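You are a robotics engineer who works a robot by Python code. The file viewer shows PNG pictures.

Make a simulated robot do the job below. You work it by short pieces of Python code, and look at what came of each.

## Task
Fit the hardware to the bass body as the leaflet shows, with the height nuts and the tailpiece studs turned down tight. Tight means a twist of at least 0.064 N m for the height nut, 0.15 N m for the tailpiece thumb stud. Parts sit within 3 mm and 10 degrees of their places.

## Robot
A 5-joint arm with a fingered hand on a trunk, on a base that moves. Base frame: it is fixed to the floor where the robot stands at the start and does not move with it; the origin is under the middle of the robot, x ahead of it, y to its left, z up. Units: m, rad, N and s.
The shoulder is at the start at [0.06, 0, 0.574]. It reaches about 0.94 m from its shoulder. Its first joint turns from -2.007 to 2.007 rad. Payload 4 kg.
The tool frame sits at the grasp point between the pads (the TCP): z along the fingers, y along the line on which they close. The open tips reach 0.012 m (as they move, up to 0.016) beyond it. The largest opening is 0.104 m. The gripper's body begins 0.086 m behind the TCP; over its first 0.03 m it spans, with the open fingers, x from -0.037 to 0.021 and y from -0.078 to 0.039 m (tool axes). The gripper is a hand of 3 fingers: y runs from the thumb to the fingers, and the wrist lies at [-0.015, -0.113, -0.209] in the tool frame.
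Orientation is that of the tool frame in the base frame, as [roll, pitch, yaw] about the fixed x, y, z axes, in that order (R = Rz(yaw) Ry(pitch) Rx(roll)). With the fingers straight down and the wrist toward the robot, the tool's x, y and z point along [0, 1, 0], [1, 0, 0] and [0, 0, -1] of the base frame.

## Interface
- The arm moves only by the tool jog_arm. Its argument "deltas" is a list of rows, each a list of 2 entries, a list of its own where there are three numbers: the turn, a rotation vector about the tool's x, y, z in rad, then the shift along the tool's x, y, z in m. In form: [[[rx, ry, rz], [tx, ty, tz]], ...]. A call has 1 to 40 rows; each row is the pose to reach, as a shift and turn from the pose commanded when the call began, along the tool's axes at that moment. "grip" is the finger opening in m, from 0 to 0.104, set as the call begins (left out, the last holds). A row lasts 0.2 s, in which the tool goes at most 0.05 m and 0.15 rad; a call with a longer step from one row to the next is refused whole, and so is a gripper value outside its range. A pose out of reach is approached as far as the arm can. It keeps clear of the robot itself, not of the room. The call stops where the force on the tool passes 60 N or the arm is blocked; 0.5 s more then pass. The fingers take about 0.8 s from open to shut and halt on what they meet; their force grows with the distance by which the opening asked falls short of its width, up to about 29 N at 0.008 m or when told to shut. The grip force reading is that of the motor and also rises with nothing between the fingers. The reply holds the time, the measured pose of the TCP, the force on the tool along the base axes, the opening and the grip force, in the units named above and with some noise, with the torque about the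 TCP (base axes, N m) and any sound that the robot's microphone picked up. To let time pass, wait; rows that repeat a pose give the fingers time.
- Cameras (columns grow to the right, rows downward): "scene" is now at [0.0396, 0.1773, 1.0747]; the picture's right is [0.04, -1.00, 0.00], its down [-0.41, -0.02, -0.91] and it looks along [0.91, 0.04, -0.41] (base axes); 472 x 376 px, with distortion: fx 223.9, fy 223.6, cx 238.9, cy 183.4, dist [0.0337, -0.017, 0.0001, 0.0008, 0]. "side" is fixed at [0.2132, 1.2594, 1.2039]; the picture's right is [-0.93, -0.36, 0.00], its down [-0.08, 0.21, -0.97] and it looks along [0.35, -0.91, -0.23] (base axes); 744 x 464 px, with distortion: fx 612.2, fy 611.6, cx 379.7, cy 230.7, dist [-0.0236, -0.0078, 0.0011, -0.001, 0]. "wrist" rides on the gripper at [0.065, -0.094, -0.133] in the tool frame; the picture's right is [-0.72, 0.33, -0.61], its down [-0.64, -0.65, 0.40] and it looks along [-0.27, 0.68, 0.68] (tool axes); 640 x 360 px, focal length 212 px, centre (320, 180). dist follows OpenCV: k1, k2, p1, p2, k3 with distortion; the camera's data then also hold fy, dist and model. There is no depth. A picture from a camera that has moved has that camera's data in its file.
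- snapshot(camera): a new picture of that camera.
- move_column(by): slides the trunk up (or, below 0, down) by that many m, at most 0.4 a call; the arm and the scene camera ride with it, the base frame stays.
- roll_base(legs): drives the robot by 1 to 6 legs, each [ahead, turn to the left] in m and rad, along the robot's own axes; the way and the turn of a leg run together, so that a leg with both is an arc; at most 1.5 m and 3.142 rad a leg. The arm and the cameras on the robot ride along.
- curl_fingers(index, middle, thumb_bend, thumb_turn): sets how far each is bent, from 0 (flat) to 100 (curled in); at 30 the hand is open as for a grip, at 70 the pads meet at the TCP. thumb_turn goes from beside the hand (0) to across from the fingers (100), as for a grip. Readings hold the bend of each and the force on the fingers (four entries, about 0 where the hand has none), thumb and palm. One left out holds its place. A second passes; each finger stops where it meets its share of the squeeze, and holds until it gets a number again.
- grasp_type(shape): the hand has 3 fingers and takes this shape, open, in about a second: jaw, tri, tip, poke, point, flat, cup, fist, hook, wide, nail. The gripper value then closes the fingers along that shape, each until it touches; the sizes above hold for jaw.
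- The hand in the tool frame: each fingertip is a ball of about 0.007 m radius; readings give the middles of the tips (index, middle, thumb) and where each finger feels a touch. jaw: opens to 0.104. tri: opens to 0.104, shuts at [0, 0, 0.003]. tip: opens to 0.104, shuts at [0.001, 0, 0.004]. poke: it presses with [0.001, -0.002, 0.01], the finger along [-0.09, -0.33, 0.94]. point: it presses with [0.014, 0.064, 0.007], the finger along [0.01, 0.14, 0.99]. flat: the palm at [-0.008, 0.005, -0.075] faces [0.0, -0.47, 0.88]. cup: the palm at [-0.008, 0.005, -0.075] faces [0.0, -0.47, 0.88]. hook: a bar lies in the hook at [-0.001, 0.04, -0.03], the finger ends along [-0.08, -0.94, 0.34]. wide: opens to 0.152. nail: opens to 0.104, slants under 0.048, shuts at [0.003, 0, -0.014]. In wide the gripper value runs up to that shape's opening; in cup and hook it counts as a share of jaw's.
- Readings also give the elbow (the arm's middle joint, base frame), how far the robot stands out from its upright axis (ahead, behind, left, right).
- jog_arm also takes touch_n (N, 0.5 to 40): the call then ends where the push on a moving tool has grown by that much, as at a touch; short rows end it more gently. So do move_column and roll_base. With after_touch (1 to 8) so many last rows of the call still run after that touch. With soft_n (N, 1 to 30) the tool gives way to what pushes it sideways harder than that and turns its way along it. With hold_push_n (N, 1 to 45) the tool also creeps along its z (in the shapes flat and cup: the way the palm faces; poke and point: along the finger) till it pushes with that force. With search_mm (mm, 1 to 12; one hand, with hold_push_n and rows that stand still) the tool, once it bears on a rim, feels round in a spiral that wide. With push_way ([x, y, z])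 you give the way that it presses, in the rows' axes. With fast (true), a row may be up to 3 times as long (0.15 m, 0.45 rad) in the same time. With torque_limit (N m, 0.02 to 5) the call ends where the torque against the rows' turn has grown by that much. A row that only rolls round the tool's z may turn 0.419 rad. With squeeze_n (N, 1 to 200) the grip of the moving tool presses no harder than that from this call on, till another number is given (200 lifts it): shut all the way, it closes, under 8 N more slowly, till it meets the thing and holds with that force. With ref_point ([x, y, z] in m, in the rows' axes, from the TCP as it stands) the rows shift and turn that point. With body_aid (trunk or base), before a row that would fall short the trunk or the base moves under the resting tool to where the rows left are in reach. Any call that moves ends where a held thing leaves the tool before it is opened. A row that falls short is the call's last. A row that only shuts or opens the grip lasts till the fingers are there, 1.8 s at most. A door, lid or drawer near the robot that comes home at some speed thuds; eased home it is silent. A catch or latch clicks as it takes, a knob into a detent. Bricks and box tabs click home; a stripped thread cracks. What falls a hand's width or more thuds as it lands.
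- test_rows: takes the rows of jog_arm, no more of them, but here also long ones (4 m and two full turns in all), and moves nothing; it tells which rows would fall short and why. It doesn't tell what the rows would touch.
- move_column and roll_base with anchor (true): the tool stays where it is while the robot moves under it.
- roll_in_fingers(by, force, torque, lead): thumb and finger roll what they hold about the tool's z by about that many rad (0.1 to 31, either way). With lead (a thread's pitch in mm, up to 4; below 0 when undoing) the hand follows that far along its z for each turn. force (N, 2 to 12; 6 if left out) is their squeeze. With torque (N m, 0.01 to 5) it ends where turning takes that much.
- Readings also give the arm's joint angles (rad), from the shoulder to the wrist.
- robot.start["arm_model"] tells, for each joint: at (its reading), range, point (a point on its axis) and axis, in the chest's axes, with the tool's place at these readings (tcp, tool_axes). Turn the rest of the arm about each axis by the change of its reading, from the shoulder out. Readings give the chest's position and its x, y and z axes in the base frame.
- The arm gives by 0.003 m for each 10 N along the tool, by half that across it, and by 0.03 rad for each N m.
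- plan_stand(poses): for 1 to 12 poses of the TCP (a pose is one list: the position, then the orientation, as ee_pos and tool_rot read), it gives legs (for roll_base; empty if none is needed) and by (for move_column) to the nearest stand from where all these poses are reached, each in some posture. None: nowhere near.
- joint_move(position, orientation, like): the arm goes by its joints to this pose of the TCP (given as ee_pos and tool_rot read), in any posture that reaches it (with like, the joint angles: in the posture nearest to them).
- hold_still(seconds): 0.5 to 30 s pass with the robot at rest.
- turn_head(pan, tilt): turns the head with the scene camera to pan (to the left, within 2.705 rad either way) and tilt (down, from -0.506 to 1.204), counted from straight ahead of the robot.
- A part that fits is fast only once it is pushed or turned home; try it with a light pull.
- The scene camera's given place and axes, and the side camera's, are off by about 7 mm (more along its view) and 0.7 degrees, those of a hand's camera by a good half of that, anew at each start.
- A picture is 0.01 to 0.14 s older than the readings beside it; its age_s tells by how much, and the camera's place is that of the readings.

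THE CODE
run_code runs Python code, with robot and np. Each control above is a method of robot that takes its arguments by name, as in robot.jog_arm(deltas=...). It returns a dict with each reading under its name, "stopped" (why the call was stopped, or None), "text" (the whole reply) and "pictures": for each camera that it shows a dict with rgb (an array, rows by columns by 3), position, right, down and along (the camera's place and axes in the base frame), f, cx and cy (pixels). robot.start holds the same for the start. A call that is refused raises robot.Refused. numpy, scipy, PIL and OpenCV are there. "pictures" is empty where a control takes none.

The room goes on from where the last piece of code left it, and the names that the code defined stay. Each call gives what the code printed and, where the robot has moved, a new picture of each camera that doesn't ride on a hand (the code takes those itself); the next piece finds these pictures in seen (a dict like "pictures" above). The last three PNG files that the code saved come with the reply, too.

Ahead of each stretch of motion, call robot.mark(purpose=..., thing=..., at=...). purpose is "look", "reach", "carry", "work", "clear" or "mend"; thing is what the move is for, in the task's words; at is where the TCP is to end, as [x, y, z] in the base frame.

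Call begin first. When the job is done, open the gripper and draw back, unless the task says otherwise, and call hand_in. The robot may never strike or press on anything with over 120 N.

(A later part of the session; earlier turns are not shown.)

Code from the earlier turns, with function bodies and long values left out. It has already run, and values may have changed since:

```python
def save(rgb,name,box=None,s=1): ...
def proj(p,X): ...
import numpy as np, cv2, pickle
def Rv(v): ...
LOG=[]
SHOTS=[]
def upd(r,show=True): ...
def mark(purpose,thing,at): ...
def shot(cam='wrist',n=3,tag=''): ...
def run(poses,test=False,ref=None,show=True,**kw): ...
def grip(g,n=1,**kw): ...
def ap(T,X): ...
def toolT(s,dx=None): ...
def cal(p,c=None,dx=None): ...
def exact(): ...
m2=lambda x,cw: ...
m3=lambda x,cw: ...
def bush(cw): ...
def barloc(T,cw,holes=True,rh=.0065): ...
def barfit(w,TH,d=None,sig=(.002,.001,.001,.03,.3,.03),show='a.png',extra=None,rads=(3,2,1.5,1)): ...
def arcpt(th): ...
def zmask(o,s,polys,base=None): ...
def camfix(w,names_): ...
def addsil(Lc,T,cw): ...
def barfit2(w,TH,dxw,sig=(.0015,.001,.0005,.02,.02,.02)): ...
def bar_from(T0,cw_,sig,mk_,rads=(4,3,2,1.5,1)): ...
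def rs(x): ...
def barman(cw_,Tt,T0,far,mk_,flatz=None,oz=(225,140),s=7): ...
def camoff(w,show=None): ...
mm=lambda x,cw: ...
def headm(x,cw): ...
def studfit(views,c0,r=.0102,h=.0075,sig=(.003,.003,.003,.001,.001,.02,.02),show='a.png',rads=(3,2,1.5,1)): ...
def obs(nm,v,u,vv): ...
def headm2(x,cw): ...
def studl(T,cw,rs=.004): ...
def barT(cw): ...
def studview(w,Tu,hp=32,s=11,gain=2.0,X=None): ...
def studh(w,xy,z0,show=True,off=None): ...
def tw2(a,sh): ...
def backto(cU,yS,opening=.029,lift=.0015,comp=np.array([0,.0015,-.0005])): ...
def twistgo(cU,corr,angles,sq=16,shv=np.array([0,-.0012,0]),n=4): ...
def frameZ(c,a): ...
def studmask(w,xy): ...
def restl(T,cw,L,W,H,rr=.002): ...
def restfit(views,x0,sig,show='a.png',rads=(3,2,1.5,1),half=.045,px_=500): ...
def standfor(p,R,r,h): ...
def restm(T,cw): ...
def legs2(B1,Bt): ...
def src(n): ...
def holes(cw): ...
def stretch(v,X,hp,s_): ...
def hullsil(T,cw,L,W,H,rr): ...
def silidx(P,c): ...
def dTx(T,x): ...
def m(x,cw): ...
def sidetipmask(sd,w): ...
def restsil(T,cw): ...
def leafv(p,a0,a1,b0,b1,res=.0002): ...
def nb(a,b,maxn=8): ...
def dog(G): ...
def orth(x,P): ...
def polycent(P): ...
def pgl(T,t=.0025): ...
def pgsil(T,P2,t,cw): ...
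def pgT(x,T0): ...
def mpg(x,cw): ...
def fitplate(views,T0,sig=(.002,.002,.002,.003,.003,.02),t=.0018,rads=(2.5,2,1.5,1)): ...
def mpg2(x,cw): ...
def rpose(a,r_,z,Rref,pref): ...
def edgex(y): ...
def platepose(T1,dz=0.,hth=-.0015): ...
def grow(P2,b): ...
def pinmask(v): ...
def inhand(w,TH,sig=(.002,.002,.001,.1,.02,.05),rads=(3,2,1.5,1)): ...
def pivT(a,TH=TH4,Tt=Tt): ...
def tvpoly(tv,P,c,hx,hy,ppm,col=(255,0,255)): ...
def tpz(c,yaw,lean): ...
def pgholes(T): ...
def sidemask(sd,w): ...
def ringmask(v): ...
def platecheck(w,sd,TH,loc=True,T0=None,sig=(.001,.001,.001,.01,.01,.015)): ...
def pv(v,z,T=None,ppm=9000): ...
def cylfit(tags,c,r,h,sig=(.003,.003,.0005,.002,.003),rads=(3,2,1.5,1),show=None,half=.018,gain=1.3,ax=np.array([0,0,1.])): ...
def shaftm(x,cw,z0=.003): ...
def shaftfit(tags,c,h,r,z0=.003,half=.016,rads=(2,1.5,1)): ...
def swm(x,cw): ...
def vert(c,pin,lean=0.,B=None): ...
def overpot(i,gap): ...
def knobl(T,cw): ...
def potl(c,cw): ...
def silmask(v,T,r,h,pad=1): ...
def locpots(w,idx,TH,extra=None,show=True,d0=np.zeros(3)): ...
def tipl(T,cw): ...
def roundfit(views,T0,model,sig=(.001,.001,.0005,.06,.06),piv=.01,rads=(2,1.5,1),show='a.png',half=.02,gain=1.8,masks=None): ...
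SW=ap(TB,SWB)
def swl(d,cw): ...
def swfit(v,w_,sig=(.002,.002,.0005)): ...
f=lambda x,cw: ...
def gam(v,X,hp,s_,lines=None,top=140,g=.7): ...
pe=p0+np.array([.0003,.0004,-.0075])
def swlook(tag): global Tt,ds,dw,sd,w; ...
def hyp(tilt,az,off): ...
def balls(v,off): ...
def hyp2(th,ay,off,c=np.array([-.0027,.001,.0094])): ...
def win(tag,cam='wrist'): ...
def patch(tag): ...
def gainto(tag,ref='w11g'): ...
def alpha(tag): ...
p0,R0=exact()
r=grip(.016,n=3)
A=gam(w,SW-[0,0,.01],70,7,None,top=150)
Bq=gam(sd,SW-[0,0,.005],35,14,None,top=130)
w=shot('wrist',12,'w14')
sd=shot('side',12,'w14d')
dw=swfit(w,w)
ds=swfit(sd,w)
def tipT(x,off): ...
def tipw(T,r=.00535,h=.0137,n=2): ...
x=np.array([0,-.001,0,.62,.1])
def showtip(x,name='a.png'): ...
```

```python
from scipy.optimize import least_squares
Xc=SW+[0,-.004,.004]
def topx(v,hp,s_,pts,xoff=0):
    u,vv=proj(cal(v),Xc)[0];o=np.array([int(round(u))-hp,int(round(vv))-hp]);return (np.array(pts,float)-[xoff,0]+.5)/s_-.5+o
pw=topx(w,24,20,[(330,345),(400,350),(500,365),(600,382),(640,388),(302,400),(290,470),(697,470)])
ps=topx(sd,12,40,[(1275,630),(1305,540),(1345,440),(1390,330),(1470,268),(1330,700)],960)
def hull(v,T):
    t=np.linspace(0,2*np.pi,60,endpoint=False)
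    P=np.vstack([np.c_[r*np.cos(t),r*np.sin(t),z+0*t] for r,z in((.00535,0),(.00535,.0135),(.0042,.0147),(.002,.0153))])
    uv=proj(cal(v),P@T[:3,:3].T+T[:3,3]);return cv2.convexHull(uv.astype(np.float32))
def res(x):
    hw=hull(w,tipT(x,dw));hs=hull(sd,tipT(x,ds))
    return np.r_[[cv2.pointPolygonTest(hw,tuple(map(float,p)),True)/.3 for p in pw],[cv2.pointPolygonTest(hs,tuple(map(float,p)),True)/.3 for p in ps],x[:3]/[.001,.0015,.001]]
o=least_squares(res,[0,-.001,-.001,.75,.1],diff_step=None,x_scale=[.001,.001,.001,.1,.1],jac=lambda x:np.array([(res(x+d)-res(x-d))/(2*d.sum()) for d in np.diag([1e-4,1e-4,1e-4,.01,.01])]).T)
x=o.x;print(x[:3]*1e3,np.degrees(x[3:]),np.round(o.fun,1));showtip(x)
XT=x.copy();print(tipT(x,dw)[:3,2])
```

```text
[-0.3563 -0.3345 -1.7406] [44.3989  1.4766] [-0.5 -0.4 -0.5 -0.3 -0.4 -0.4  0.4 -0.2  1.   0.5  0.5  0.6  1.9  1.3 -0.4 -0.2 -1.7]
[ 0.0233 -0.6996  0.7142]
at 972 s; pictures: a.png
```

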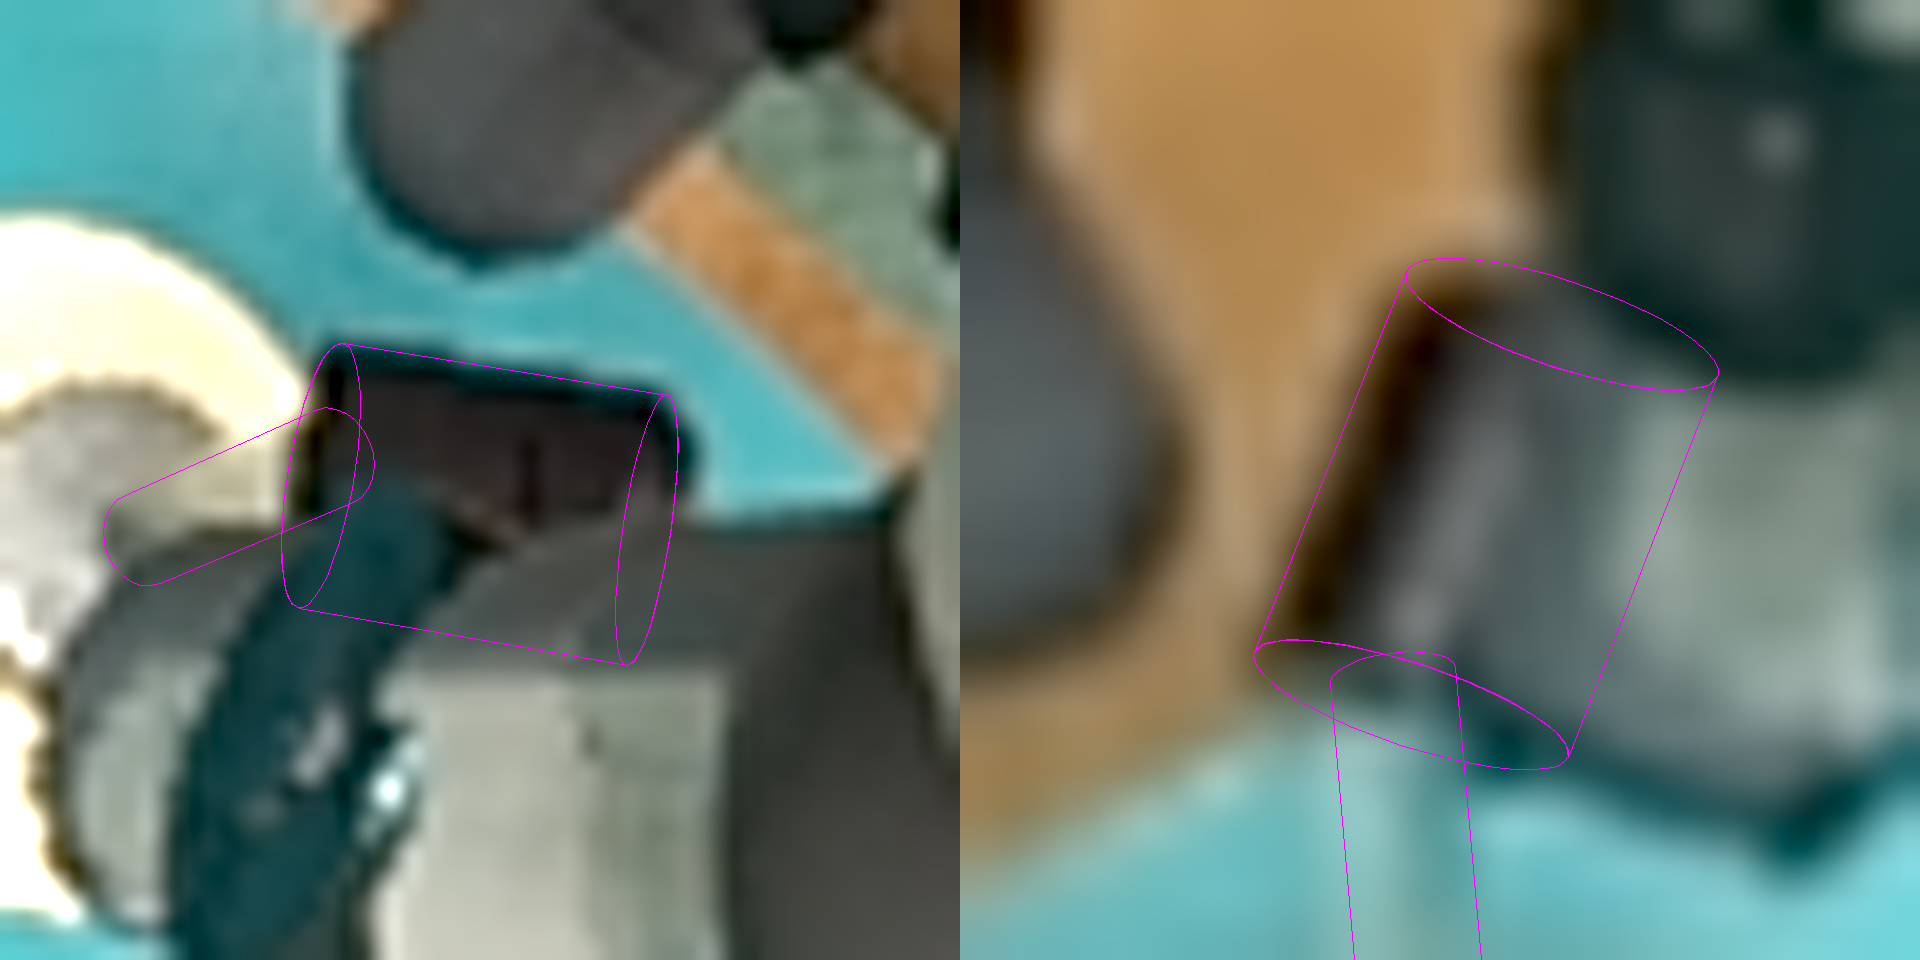

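```python
prev=None
for r_ in LOG:
    if r_.get('shape')=='nail' or prev=='nail':
        ft=np.array(r_['fingertips'])*1e3
        print(r_['t'],r_['shape'],r_['ee_pos'],r_['finger_gap'],r_['grip_force'],r_['bend'],np.round(ft,1).tolist(),[None if t is None else [round(float(x)*1e3,1) for x in t] for t in r_.get('touch',[])], r_['contact_force'])
    prev=r_.get('shape')
print()
for r_ in LOG:
    if r_.get('shape')=='tip' and r_['finger_gap']>.09: print(r_['t'],r_['bend'],r_['fingertips'])
print([(s['tag'],s['cam'],s['state']['t'],s['state']['finger_gap']) for s in SHOTS if s['state'].get('shape')=='nail'])
```

```text
155.1 nail [0.8242, 0.9338, 0.947] 0.0902 0.0 [32.0, 93.0, 35.0, 98.0] [[0.3, 57.7, 2.2], [-9.4, -3.3, -46.0], [0.6, -59.8, 1.7]] [] [0.5, -0.3, 0.0]
159.4 nail [0.7181, 0.2737, 0.882] 0.0345 0.0 [69.0, 93.0, 49.0, 100.0] [[1.8, 24.0, -13.9], [-9.4, -3.3, -46.0], [1.9, -25.8, -15.4]] [] [0.6, -1.2, 0.0]
160.9 nail [0.7155, 0.2733, 0.842] 0.0316 0.0 [70.0, 93.0, 50.0, 100.0] [[2.4, 22.5, -15.1], [-9.4, -3.3, -46.0], [1.4, -23.2, -15.6]] [] [-0.6, -0.1, 0.1]
162.8 nail [0.7161, 0.2743, 0.8294] 0.0316 0.0 [70.0, 93.0, 50.0, 100.0] [[2.4, 22.5, -15.1], [-9.4, -3.3, -46.0], [1.6, -24.3, -14.5]] [[3.9, 18.8, -6.7], None, [2.5, -23.3, -7.0]] [0.5, -0.4, 2.0]
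164.2 nail [0.7159, 0.2738, 0.8281] 0.0182 6.1 [72.0, 96.0, 50.0, 100.0] [[3.7, 15.7, -12.7], [-8.2, -3.7, -52.3], [3.2, -18.5, -15.1]] [[2.1, 10.8, -10.1], None, [1.1, -12.6, -9.8]] [-0.2, -0.5, 3.4]
165.8 nail [0.7128, 0.2766, 0.8692] 0.0179 2.7 [72.0, 98.0, 50.0, 100.0] [[3.7, 15.7, -12.7], [-9.6, -2.8, -54.2], [1.7, -18.5, -15.0]] [[0.6, 11.4, -9.0], None, [-0.9, -14.0, -7.9]] [0.1, -0.5, -0.2]
171.1 nail [0.692, 0.8768, 0.8935] 0.0176 3.1 [72.0, 98.0, 50.0, 100.0] [[3.7, 15.7, -12.7], [-9.6, -2.8, -54.2], [1.7, -18.5, -15.0]] [[-0.1, 11.7, -8.7], None, [-1.2, -13.1, -8.3]] [-0.7, 0.3, 0.3]
172.8 nail [0.692, 0.8766, 0.8892] 0.0176 3.2 [72.0, 98.0, 50.0, 100.0] [[3.7, 15.7, -12.7], [-9.6, -2.8, -54.2], [1.7, -18.5, -15.0]] [[-0.3, 11.0, -9.1], None, [-0.7, -12.8, -8.1]] [0.3, 0.2, -0.4]
176.0 nail [0.6932, 0.8757, 0.8666] 0.0176 3.3 [72.0, 98.0, 50.0, 100.0] [[3.7, 15.7, -12.7], [-9.6, -2.8, -54.2], [1.7, -18.5, -15.0]] [[0.0, 10.9, -8.5], None, [-0.4, -13.1, -8.2]] [0.0, 1.0, 0.7]
178.4 nail [0.6956, 0.8739, 0.8614] 0.0305 0.1 [70.0, 93.0, 50.0, 100.0] [[2.1, 22.6, -13.6], [-8.7, -4.3, -46.2], [2.0, -24.1, -13.6]] [] [-1.0, 0.5, 0.2]
209.3 nail [0.6956, 0.8758, 0.8601] 0.0244 0.1 [71.0, 95.0, 50.0, 100.0] [[9.1, 19.9, -13.6], [-10.4, -3.1, -51.5], [-2.9, -20.3, -13.9]] [] [0.2, -0.3, 0.3]
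296.9 nail [0.7027, 0.8717, 0.8623] 0.0412 0.1 [65.0, 93.0, 42.0, 100.0] [[1.5, 26.6, -13.8], [-8.8, -3.5, -47.0], [3.3, -28.2, -16.0]] [] [-1.0, 1.2, 0.0]
298.5 nail [0.6826, 0.8839, 0.8963] 0.0404 0.1 [65.0, 93.0, 42.0, 100.0] [[1.5, 26.6, -13.8], [-8.8, -3.5, -47.0], [0.5, -27.7, -14.4]] [] [0.3, 0.5, -0.8]
299.4 tip [0.6827, 0.884, 0.8964] 0.0961 0.0 [32.0, 93.0, 34.0, 98.0] [[0.1, 56.6, 3.0], [-8.8, -3.5, -47.0], [1.0, -58.4, 2.7]] [] [0.4, 0.4, 0.7]

32.5 [31.0, 92.0, 30.0, 97.0] [[0.0009, 0.058, 0.0028], [-0.0093, -0.0051, -0.0452], [0.0005, -0.0587, 0.0021]]
34.1 [32.0, 93.0, 32.0, 97.0] [[0.001, 0.0544, 0.0032], [-0.0097, -0.0036, -0.0459], [0.0001, -0.0566, 0.0032]]
36.6 [32.0, 93.0, 32.0, 97.0] [[0.001, 0.0544, 0.0032], [-0.0097, -0.0036, -0.0459], [0.0001, -0.0566, 0.0032]]
37.7 [36.0, 96.0, 34.0, 98.0] [[-0.0003, 0.0492, 0.005], [-0.009, -0.0033, -0.052], [0.0, -0.0509, 0.0044]]
39.5 [36.0, 100.0, 34.0, 98.0] [[-0.0003, 0.0492, 0.005], [-0.0085, -0.0017, -0.0582], [0.0, -0.0509, 0.0044]]
41.1 [36.0, 100.0, 34.0, 98.0] [[-0.0003, 0.0492, 0.005], [-0.0085, -0.0017, -0.0582], [0.0, -0.0509, 0.0044]]
44.4 [36.0, 100.0, 34.0, 98.0] [[-0.0003, 0.0492, 0.005], [-0.0085, -0.0017, -0.0582], [0.0, -0.0509, 0.0044]]
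45.9 [36.0, 100.0, 34.0, 98.0] [[-0.0003, 0.0492, 0.005], [-0.0085, -0.0017, -0.0582], [0.0, -0.0509, 0.0044]]
48.2 [36.0, 100.0, 34.0, 98.0] [[-0.0003, 0.0492, 0.005], [-0.0085, -0.0017, -0.0582], [0.0, -0.0509, 0.0044]]
51.7 [32.0, 93.0, 32.0, 97.0] [[0.0003, 0.055, 0.0028], [-0.0093, -0.0039, -0.0481], [0.0004, -0.0568, 0.0021]]
53.2 [32.0, 93.0, 33.0, 97.0] [[0.0003, 0.0559, 0.004], [-0.0092, -0.004, -0.047], [0.0004, -0.0568, 0.0021]]
55.0 [32.0, 93.0, 33.0, 97.0] [[0.0003, 0.0559, 0.004], [-0.0092, -0.004, -0.047], [0.0004, -0.0568, 0.0021]]
299.4 [32.0, 93.0, 34.0, 98.0] [[0.0001, 0.0566, 0.003], [-0.0088, -0.0035, -0.047], [0.001, -0.0584, 0.0027]]
488.5 [30.0, 91.0, 28.0, 97.0] [[-0.0003, 0.0587, 0.0023], [-0.0095, -0.0032, -0.0443], [0.0005, -0.0603, 0.0009]]
493.4 [30.0, 93.0, 30.0, 97.0] [[-0.0003, 0.0587, 0.0023], [-0.0096, -0.0039, -0.047], [-0.0003, -0.059, 0.0022]]
954.4 [31.0, 91.0, 30.0, 97.0] [[0.0012, 0.058, 0.0034], [-0.008, -0.0036, -0.0436], [0.0002, -0.0589, 0.0022]]
[('n1a', 'wrist', 159.4, 0.0345), ('side_n1a', 'side', 159.4, 0.0345), ('n1b', 'wrist', 160.9, 0.0316), ('n1c', 'wrist', 162.8, 0.0316), ('n1d', 'wrist', 164.2, 0.0182), ('n1e', 'wrist', 165.8, 0.0179), ('side_n1e', 'side', 165.8, 0.0179), ('n1f', 'wrist', 171.1, 0.0176), ('side_n1f', 'side', 171.1, 0.0176), ('n1g', 'wrist', 172.8, 0.0176), ('side_n1g', 'side', 172.8, 0.0176), ('n1h', 'wrist', 176.0, 0.0176), ('side_n1h', 'side', 176.0, 0.0176), ('n1i', 'wrist', 178.4, 0.0305), ('side_n1i', 'side', 178.4, 0.0305), ('n1j', 'wrist', 209.3, 0.0244), ('side_n1j', 'side', 209.3, 0.0244), ('n1k', 'wrist', 296.9, 0.0412), ('side_n1k', 'side', 296.9, 0.0412), ('re1', 'wrist', 296.9, 0.0412), ('side_re1', 'side', 296.9, 0.0412), ('scene_re1', 'scene', 296.9, 0.0412)]
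at 972 s; pictures: none, as the robot has not moved
```

```python
S={s['tag']:s for s in SHOTS}
rows=[]
for tw in ('n1a','n1f'):
    c=ap(toolT(S[tw]),[0,0,-.014])
    rows.append(np.hstack([gam(S[tw],c,50,9,None,top=130),gam(S['side_'+tw],c,30,15,None,top=130)]))
save(np.vstack(rows),'a.png')
```

```text
at 972 s; pictures: a.png
```

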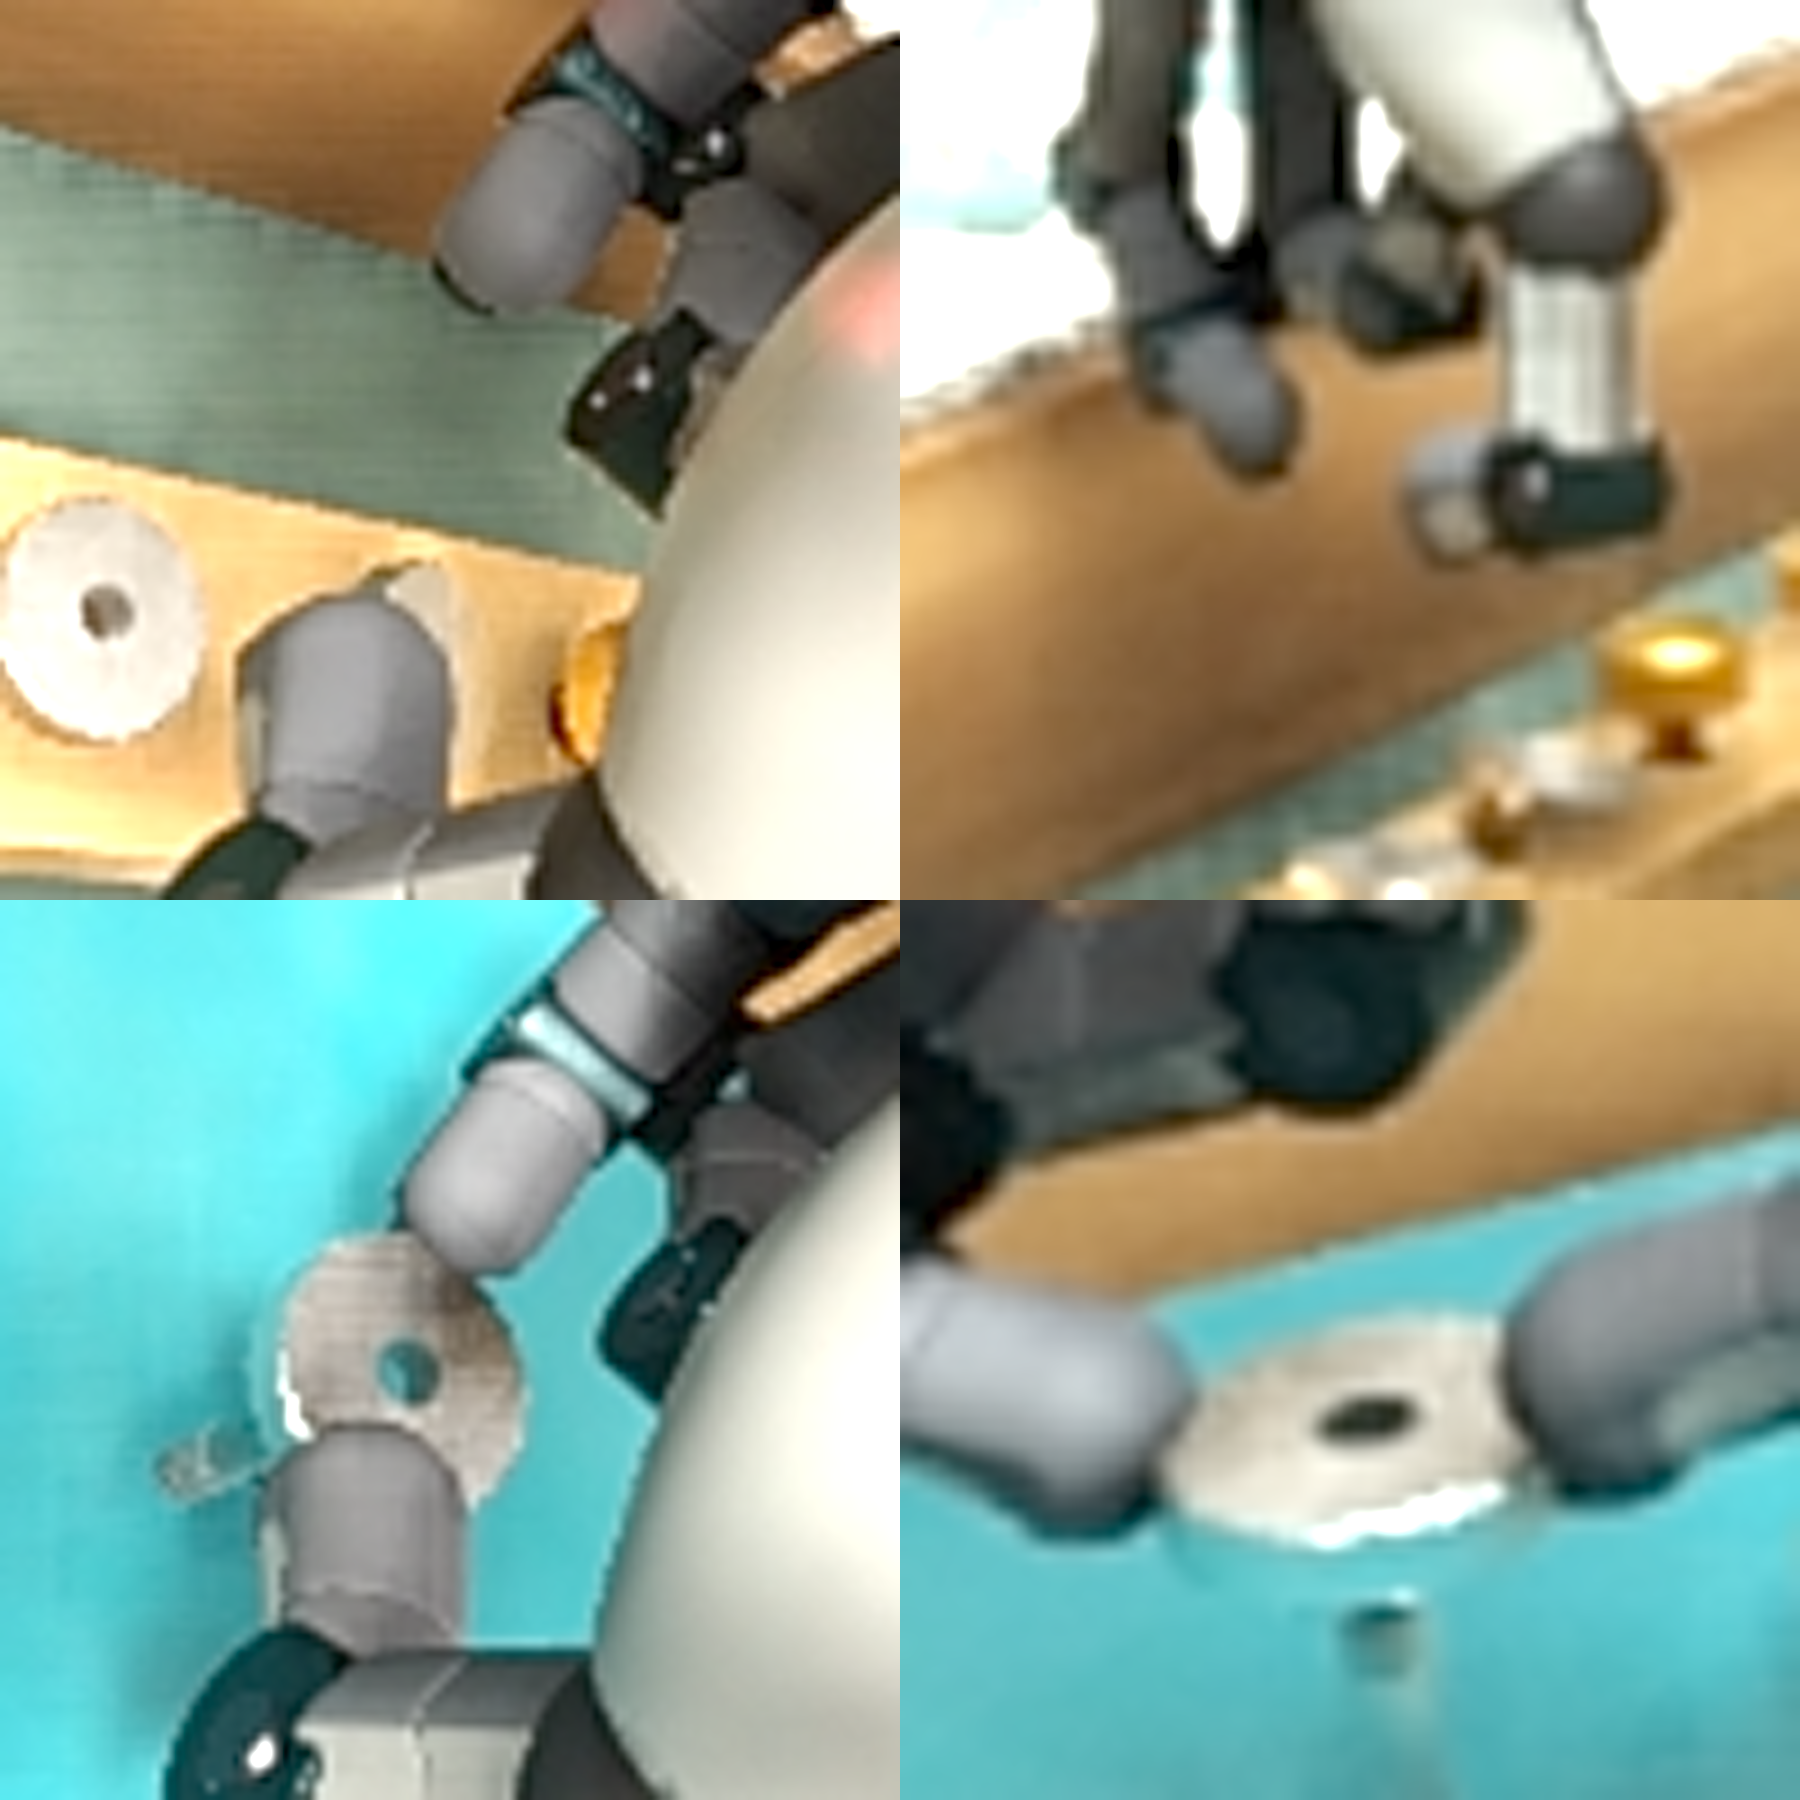

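```python
PN=np.array([.0028,-.0006,-.008])
Tt=tipT(XT,dw);G=ap(Tt,[0,0,.009]);print(G)
pg,Rg=vert(G,PN)
mark('mend','switch tip',pg)
r=upd(robot.grasp_type(shape='nail'),show=False)
p0,R0=exact()
poses=[(p0+(pg-p0)*[a,a,b],Rg) for a,b in ((.3,0),(.7,0),(1,.1),(1,.4),(1,.75),(1,.95),(1,1))]
r=run(poses,ref=(p0,R0),grip=.020,show=False)
print(r['text']);p,R=exact();print((p-pg)*1e3)
def naillook(tag,x,c=None):
    global w,sd,dw,ds
    w=shot('wrist',6,tag);sd=shot('side',6,tag+'d');dw=swfit(w,w);ds=swfit(sd,w)
    Tw=toolT(w);pin=lambda o:[np.array([ap(Tw,PN+[0,-.008,0]),ap(Tw,PN+[0,.008,0])])+o,np.array([ap(Tw,PN+[-.004,0,0]),ap(Tw,PN+[.004,0,0])])+o]
    c=SW+[0,-.003,.004] if c is None else c
    A=gam(w,c,32,15,lambda cw:swl(dw,cw)[1:]+tipl(tipT(x,dw),cw)+pin(0),top=130);Bq=gam(sd,c,16,30,lambda cw:swl(ds,cw)[1:]+tipl(tipT(x,ds),cw)+pin(ds-dw),top=130)
    save(np.hstack([A,Bq]),'a.png');print('pinch - lever top',(ap(Tw,PN)-SW-dw)*1e3)
naillook('w15',XT)
print('pinch - target',(ap(toolT(w),PN)-ap(tipT(XT,dw),[0,0,.009]))*1e3)
```

```text
[0.7199 0.6335 0.8886]
t: 974.9
ee_pos: [0.7196, 0.6304, 0.8807]
tool_rot: [-3.14, 0.0, 1.47]
contact_force: [-0.3, -0.1, 0.1]
torque: [-0.03, 0.03, 0.02]
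finger_gap: 0.0244
grip_force: 3.3
shape: nail
bend: [72.0, 93.0, 50.0, 100.0]
finger forces: [0.1, 0.1, 0.0, 0.0, 0.0, 0.0]
fingertips: [[0.0022, 0.018, -0.0134], [-0.0096, -0.0044, -0.0473], [0.0018, -0.0212, -0.015]]
joint angles: [1.23, 0.766, 0.0, 1.194, 0.0, 0.538, 0.002]
elbow: [0.2643, 0.6627, 1.1918]
joints allow a turn about the tool's z of: [0.0, 0.0]
trunk travel left (down, up): [-0.485, 0.505]
robot x, y, heading: [-0.0204, 0.6352, 1.131]
stands out: [0.355, 0.286, 0.326, 0.73]
chest position: [-0.0205, 0.6329, 0.9721]
chest axes: [[0.4252, 0.9051, 0.0], [-0.9051, 0.4252, 0.0001], [0.0001, 0.0, 1.0]]
head pan, tilt: [0.002, 1.203]
[-0.086   0.7051  0.5815]
   n 87 med px 0.10 x [ 0.07  0.81 -0.04 -0.14] +- [0.29 0.24 0.49 0.08]
   n 118 med px 0.10 x [ 0.33 -0.21  0.05 -0.2 ] +- [0.66 0.8  0.43 0.1 ]
pinch - lever top [-0.3738 -6.0895  5.2708]
pinch - target [-0.2268  0.5412  0.5837]
at 975 s; pictures: scene, side, a.png
```

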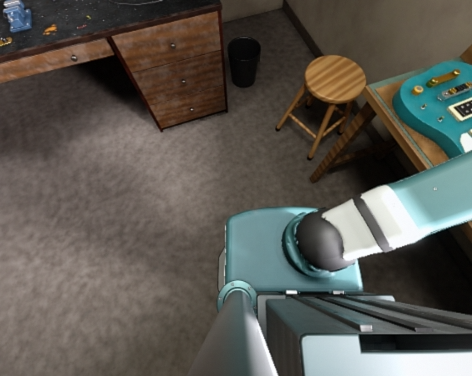

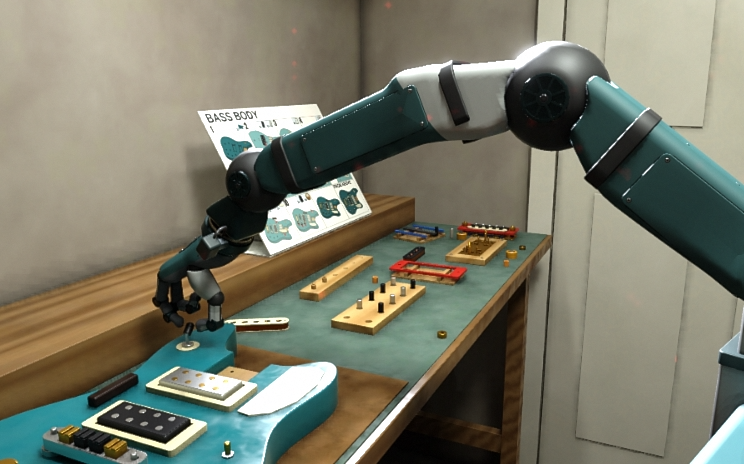

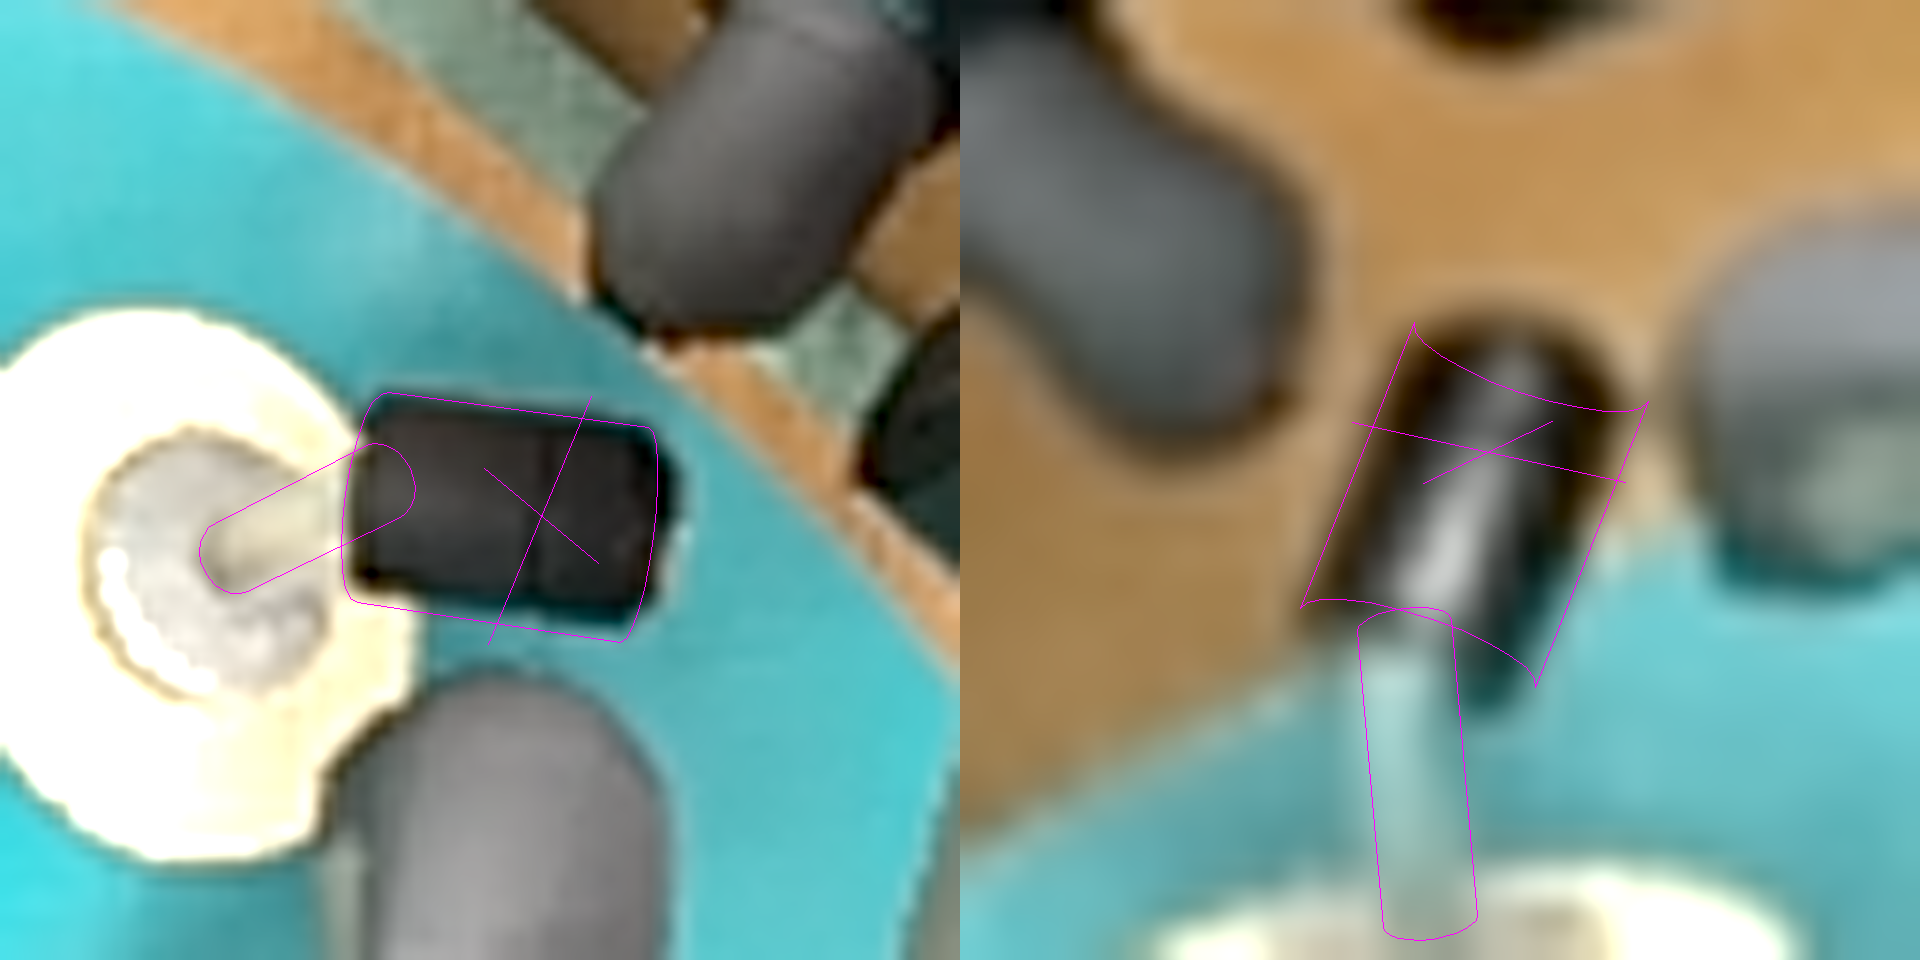

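```python
def tipsil(T,cw_v,r=.005,h=.0135):
    t=np.linspace(0,2*np.pi,48,endpoint=False)
    P=np.vstack([np.c_[rr*np.cos(t),rr*np.sin(t),z+0*t] for rr,z in((r,0),(r,h),(r*.8,h+.0011),(r*.4,h+.0018))])
    return P@T[:3,:3].T+T[:3,3]
def tipout(T,cw,r=.005,h=.0135):
    P=tipsil(T,None,r,h);d=T[:3,3]+T[:3,2]*.007-cw;d/=np.linalg.norm(d);e1=np.cross(d,[0,0,1.]);e1/=np.linalg.norm(e1);e2=np.cross(d,e1)
    Q=P-cw;uv=np.c_[Q@e1/(Q@d),Q@e2/(Q@d)]
    from scipy.spatial import ConvexHull
    idx=ConvexHull(uv).vertices;return [P[np.r_[idx,idx[0]]]]
def edgepts(v,T,r,h,mask=None,rad=1.6):
    """dark-object edges near the outline: sub-pixel points"""
    L=tipout(T,cal(v)['position'],r,h)[0];uv=proj(cal(v),L);seg=np.r_[0,np.cumsum(np.linalg.norm(np.diff(uv,axis=0),axis=1))]
    s=np.arange(0,seg[-1],.7);P=np.c_[np.interp(s,seg,uv[:,0]),np.interp(s,seg,uv[:,1])];Tn=np.roll(P,-1,0)-np.roll(P,1,0);N=np.c_[Tn[:,1],-Tn[:,0]];N/=np.linalg.norm(N,axis=1)[:,None]
    if np.mean(np.sum(N*(P-P.mean(0)),1))<0:N=-N
    from scipy.ndimage import map_coordinates
    g=np.asarray(v['rgb'],np.float32).mean(2);k=np.arange(-rad,rad+.01,.1);out=[]
    for p,n in zip(P,N):
        if mask is not None and mask[int(round(p[1])),int(round(p[0]))]: continue
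        pr=map_coordinates(g,[p[1]+k*n[1],p[0]+k*n[0]],order=3);d=np.gradient(pr);i=d.argmax()
        if 0<i<len(k)-1 and d[i]>1.2 and pr[:i].min()<32: out.append(p+k[i]*n)
    return np.array(out)
def tipfit(x0,r=None,h=None,masks=(None,None),prior=(.001,.001,.001,.3,.3),its=3):
    free=r is None;x=np.r_[x0,.005,.0135] if free else np.array(x0,float);x00=x.copy()
    for it in range(its):
        rh=lambda x:(x[5],x[6]) if free else (r,h)
        E=[edgepts(v,tipT(x,o),*rh(x),mask=m,rad=2.2 if it==0 else 1.5) for v,o,m in zip((w,sd),(dw,ds),masks)]
        def res(x):
            out=[]
            for v,o,e in zip((w,sd),(dw,ds),E):
                H=proj(cal(v),tipout(tipT(x,o),cal(v)['position'],*rh(x))[0]).astype(np.float32)
                out+=[cv2.pointPolygonTest(H,tuple(map(float,p)),True)/.35 for p in e]
            return np.r_[out,(x[:5]-x00[:5])/prior]
        st=np.array([1e-4,1e-4,1e-4,.01,.01,5e-5,1e-4][:len(x)])
        o_=least_squares(res,x,x_scale=st*10,loss='soft_l1',jac=lambda x:np.array([(res(x+d)-res(x-d))/(2*d.sum()) for d in np.diag(st)]).T);x=o_.x
    sg=np.sqrt(np.diag(np.linalg.inv(o_.jac.T@o_.jac)))
    print('n',[len(e) for e in E],'foot',np.round(x[:3]*1e3,2),'tilt',np.round(np.degrees(x[3:5]),1),'rh',np.round(x[5:]*1e3,2),'sd',np.round(np.r_[sg[:3]*1e3,np.degrees(sg[3:5])],2),'rms',np.sqrt(np.mean(o_.fun**2)).round(2))
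    return x
x=tipfit(XT);RT,HT=x[5],x[6];XT=x[:5].copy()
def tipshow(x,c=None):
    Tw=toolT(w);pin=lambda o:[np.array([ap(Tw,PN+[0,-.008,0]),ap(Tw,PN+[0,.008,0])])+o,np.array([ap(Tw,PN+[-.004,0,0]),ap(Tw,PN+[.004,0,0])])+o]
    c=SW+[0,-.002,.003] if c is None else c
    A=gam(w,c,32,15,lambda cw:swl(dw,cw)[1:]+tipout(tipT(x,dw),cw,RT,HT)+pin(0),top=130);Bq=gam(sd,c,16,30,lambda cw:swl(ds,cw)[1:]+tipout(tipT(x,ds),cw,RT,HT)+pin(ds-dw),top=130)
    save(np.hstack([A,Bq]),'a.png');print('pinch - lever top',(ap(Tw,PN)-SW-dw)*1e3,' pinch in tip frame',ap(np.linalg.inv(tipT(x,dw)),ap(Tw,PN))*1e3)
tipshow(XT)
```

```text
n [95, 51] foot [ 0.17 -0.34 -2.21] tilt [45.9  3.3] rh [ 5.26 13.72] sd [0.27 0.31 0.29 2.11 1.62] rms 0.65
pinch - lever top [-0.3738 -6.0895  5.2708]  pinch in tip frame [-1.0586  1.3519  9.2961]
at 975 s; pictures: a.png
```

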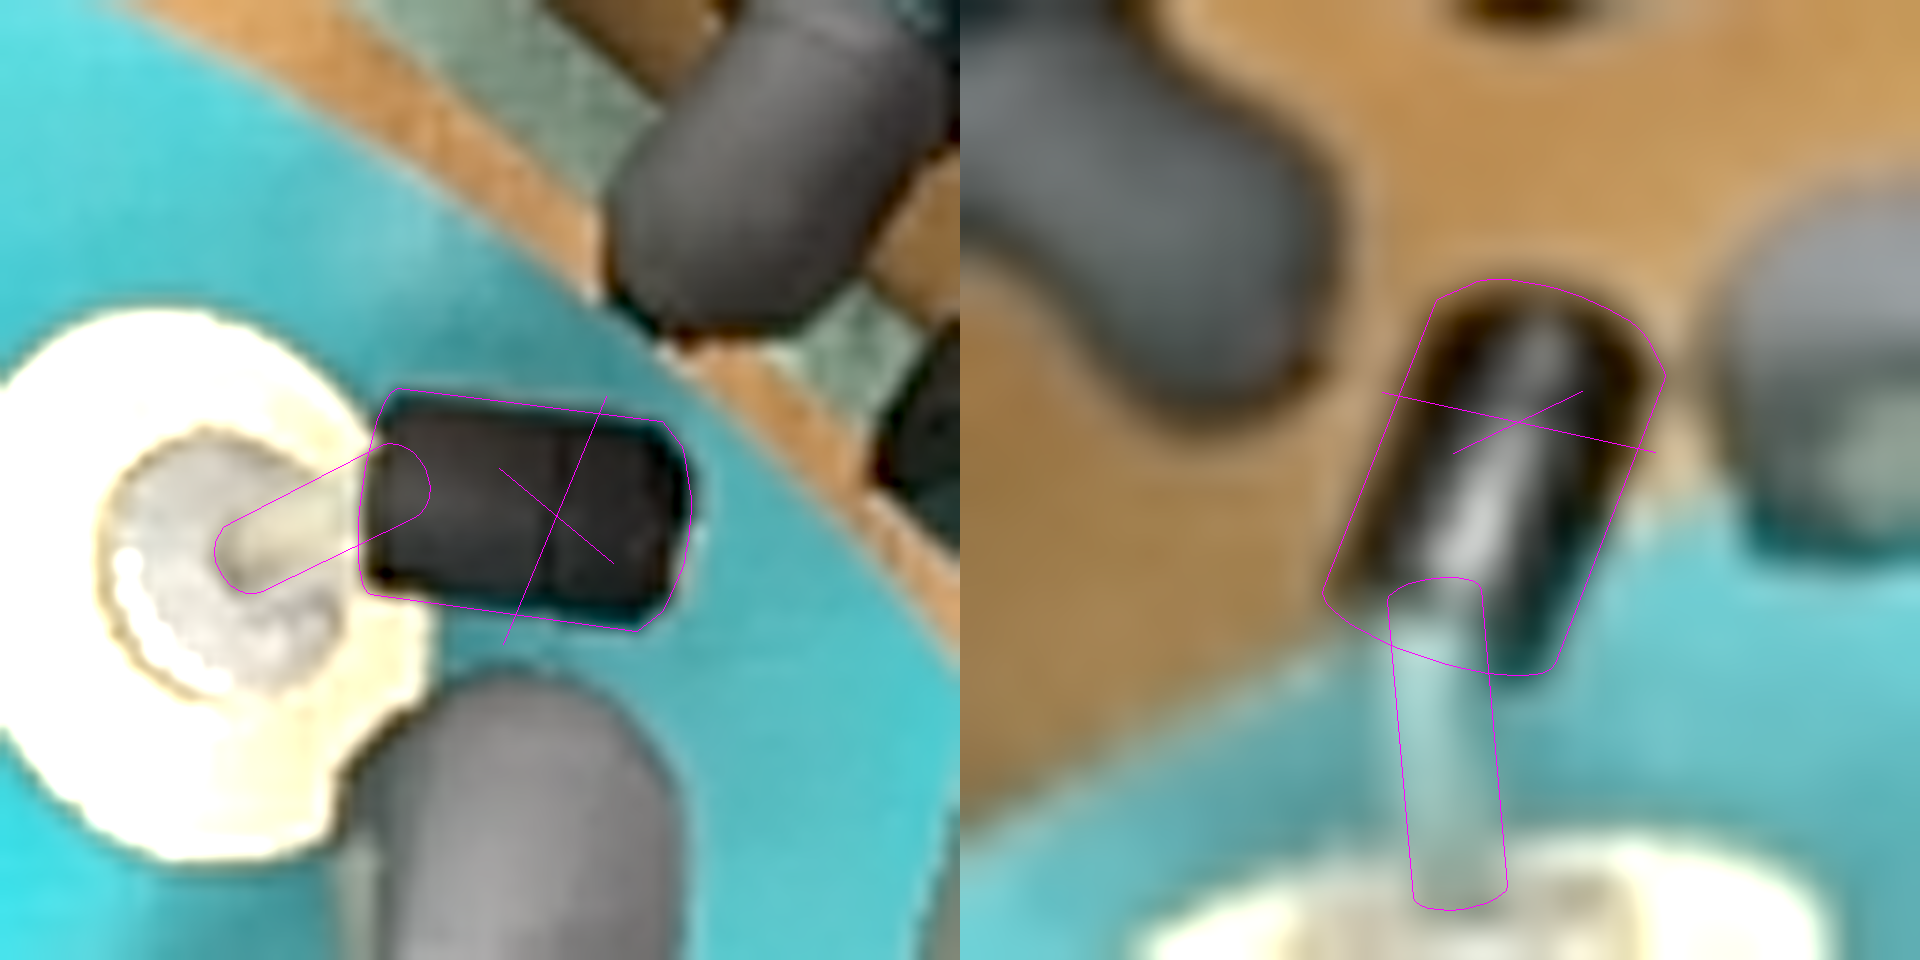

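```python
p0,R0=exact()
pe=p0+np.array([.0013,-.0006,-.0009])
mark('mend','switch tip',pe)
r=run([(pe,R0)]*2,ref=(p0,R0),show=False)
p,R=exact();print((p-p0)*1e3)
r=grip(0,n=3,squeeze_n=6)
print(r['text'])
def tiplook(tag,x0,masks=True):
    global w,sd,dw,ds
    w=shot('wrist',6,tag);sd=shot('side',6,tag+'d');dw=swfit(w,w);ds=swfit(sd,w)
    x=tipfit(x0,RT,HT,masks=(None,None));tipshow(x);return x
XT2=tiplook('w16',XT)
```

```text
Traceback (most recent call last):
  File "code419", line 1, in <module>
    p0,R0=exact()
          ~~~~~^^
TypeError: 'numpy.float64' object is not callable
at 975 s; pictures: none, as the robot has not moved
```

```python
import dis,types
users=[n for n,f in list(globals().items()) if isinstance(f,types.FunctionType) and ({'RT','HT'}&set(f.__code__.co_names))]
print(users)
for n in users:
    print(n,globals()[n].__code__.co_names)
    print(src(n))
import gc
c=[o for o in gc.get_objects() if isinstance(o,types.FunctionType) and o.__name__ in('RT','HT')];print(c)
dis.dis(exact)
```

```text
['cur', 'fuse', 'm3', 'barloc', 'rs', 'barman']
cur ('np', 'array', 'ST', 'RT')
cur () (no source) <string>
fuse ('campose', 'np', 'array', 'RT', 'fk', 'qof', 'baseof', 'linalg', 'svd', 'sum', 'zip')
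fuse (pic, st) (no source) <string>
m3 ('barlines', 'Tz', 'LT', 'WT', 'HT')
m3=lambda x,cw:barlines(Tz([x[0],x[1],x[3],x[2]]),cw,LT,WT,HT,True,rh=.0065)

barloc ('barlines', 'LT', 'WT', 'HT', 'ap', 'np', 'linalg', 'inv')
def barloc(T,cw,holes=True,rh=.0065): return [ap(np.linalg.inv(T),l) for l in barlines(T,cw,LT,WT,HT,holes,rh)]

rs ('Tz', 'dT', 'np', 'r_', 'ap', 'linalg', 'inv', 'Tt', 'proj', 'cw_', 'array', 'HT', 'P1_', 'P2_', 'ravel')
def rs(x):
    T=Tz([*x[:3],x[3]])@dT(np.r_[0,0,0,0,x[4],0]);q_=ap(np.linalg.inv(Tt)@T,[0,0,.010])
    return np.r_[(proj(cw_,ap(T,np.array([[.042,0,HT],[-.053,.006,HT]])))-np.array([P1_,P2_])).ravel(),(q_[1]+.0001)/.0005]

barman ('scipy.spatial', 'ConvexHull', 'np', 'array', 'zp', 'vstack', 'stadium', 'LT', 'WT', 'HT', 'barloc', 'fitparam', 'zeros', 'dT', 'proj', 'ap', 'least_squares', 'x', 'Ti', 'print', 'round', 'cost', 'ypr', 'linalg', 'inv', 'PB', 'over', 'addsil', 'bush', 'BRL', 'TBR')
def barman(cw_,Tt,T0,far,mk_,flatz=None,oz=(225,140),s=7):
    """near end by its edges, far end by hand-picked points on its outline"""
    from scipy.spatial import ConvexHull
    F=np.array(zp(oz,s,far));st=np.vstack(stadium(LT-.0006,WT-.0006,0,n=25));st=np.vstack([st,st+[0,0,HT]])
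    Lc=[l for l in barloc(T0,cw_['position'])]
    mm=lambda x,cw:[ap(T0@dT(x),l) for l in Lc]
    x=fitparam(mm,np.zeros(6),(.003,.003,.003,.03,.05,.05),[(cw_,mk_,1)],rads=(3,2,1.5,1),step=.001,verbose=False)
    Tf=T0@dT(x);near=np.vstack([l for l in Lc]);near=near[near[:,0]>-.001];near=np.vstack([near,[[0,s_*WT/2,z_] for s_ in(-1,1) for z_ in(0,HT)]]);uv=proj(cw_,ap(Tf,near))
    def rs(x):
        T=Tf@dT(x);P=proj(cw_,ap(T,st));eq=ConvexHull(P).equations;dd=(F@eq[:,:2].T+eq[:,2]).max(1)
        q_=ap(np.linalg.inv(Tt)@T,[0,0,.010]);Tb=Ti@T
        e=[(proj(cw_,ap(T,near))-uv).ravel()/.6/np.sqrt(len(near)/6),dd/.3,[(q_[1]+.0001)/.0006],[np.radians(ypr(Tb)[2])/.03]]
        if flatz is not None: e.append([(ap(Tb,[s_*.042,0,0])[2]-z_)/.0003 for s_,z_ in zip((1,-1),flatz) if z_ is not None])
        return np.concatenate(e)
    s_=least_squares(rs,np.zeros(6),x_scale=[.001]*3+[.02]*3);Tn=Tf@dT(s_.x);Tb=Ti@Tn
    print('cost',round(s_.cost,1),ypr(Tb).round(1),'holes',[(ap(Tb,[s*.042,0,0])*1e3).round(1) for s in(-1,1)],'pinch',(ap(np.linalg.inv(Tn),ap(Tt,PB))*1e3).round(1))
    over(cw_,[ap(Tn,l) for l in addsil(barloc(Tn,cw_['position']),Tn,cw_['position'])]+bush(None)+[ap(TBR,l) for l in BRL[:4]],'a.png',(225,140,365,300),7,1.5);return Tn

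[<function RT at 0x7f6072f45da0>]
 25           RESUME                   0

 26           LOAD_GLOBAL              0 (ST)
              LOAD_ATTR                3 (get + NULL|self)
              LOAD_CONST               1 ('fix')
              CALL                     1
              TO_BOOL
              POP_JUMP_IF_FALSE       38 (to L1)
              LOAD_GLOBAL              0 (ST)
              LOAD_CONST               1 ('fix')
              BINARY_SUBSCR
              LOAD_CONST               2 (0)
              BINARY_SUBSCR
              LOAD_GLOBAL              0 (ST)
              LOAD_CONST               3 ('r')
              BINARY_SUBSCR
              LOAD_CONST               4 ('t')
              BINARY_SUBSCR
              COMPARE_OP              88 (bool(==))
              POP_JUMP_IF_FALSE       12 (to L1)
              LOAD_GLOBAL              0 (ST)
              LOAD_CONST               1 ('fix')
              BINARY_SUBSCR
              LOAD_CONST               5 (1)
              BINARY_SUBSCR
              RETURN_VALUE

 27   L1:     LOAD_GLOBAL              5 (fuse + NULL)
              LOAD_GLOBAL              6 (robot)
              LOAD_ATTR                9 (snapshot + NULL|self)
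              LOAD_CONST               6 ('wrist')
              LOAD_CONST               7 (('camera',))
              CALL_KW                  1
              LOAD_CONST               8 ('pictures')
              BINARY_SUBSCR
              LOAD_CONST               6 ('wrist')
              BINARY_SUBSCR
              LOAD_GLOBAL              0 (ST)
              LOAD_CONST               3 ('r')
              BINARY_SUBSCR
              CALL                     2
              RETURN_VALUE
at 975 s; pictures: none, as the robot has not moved
```

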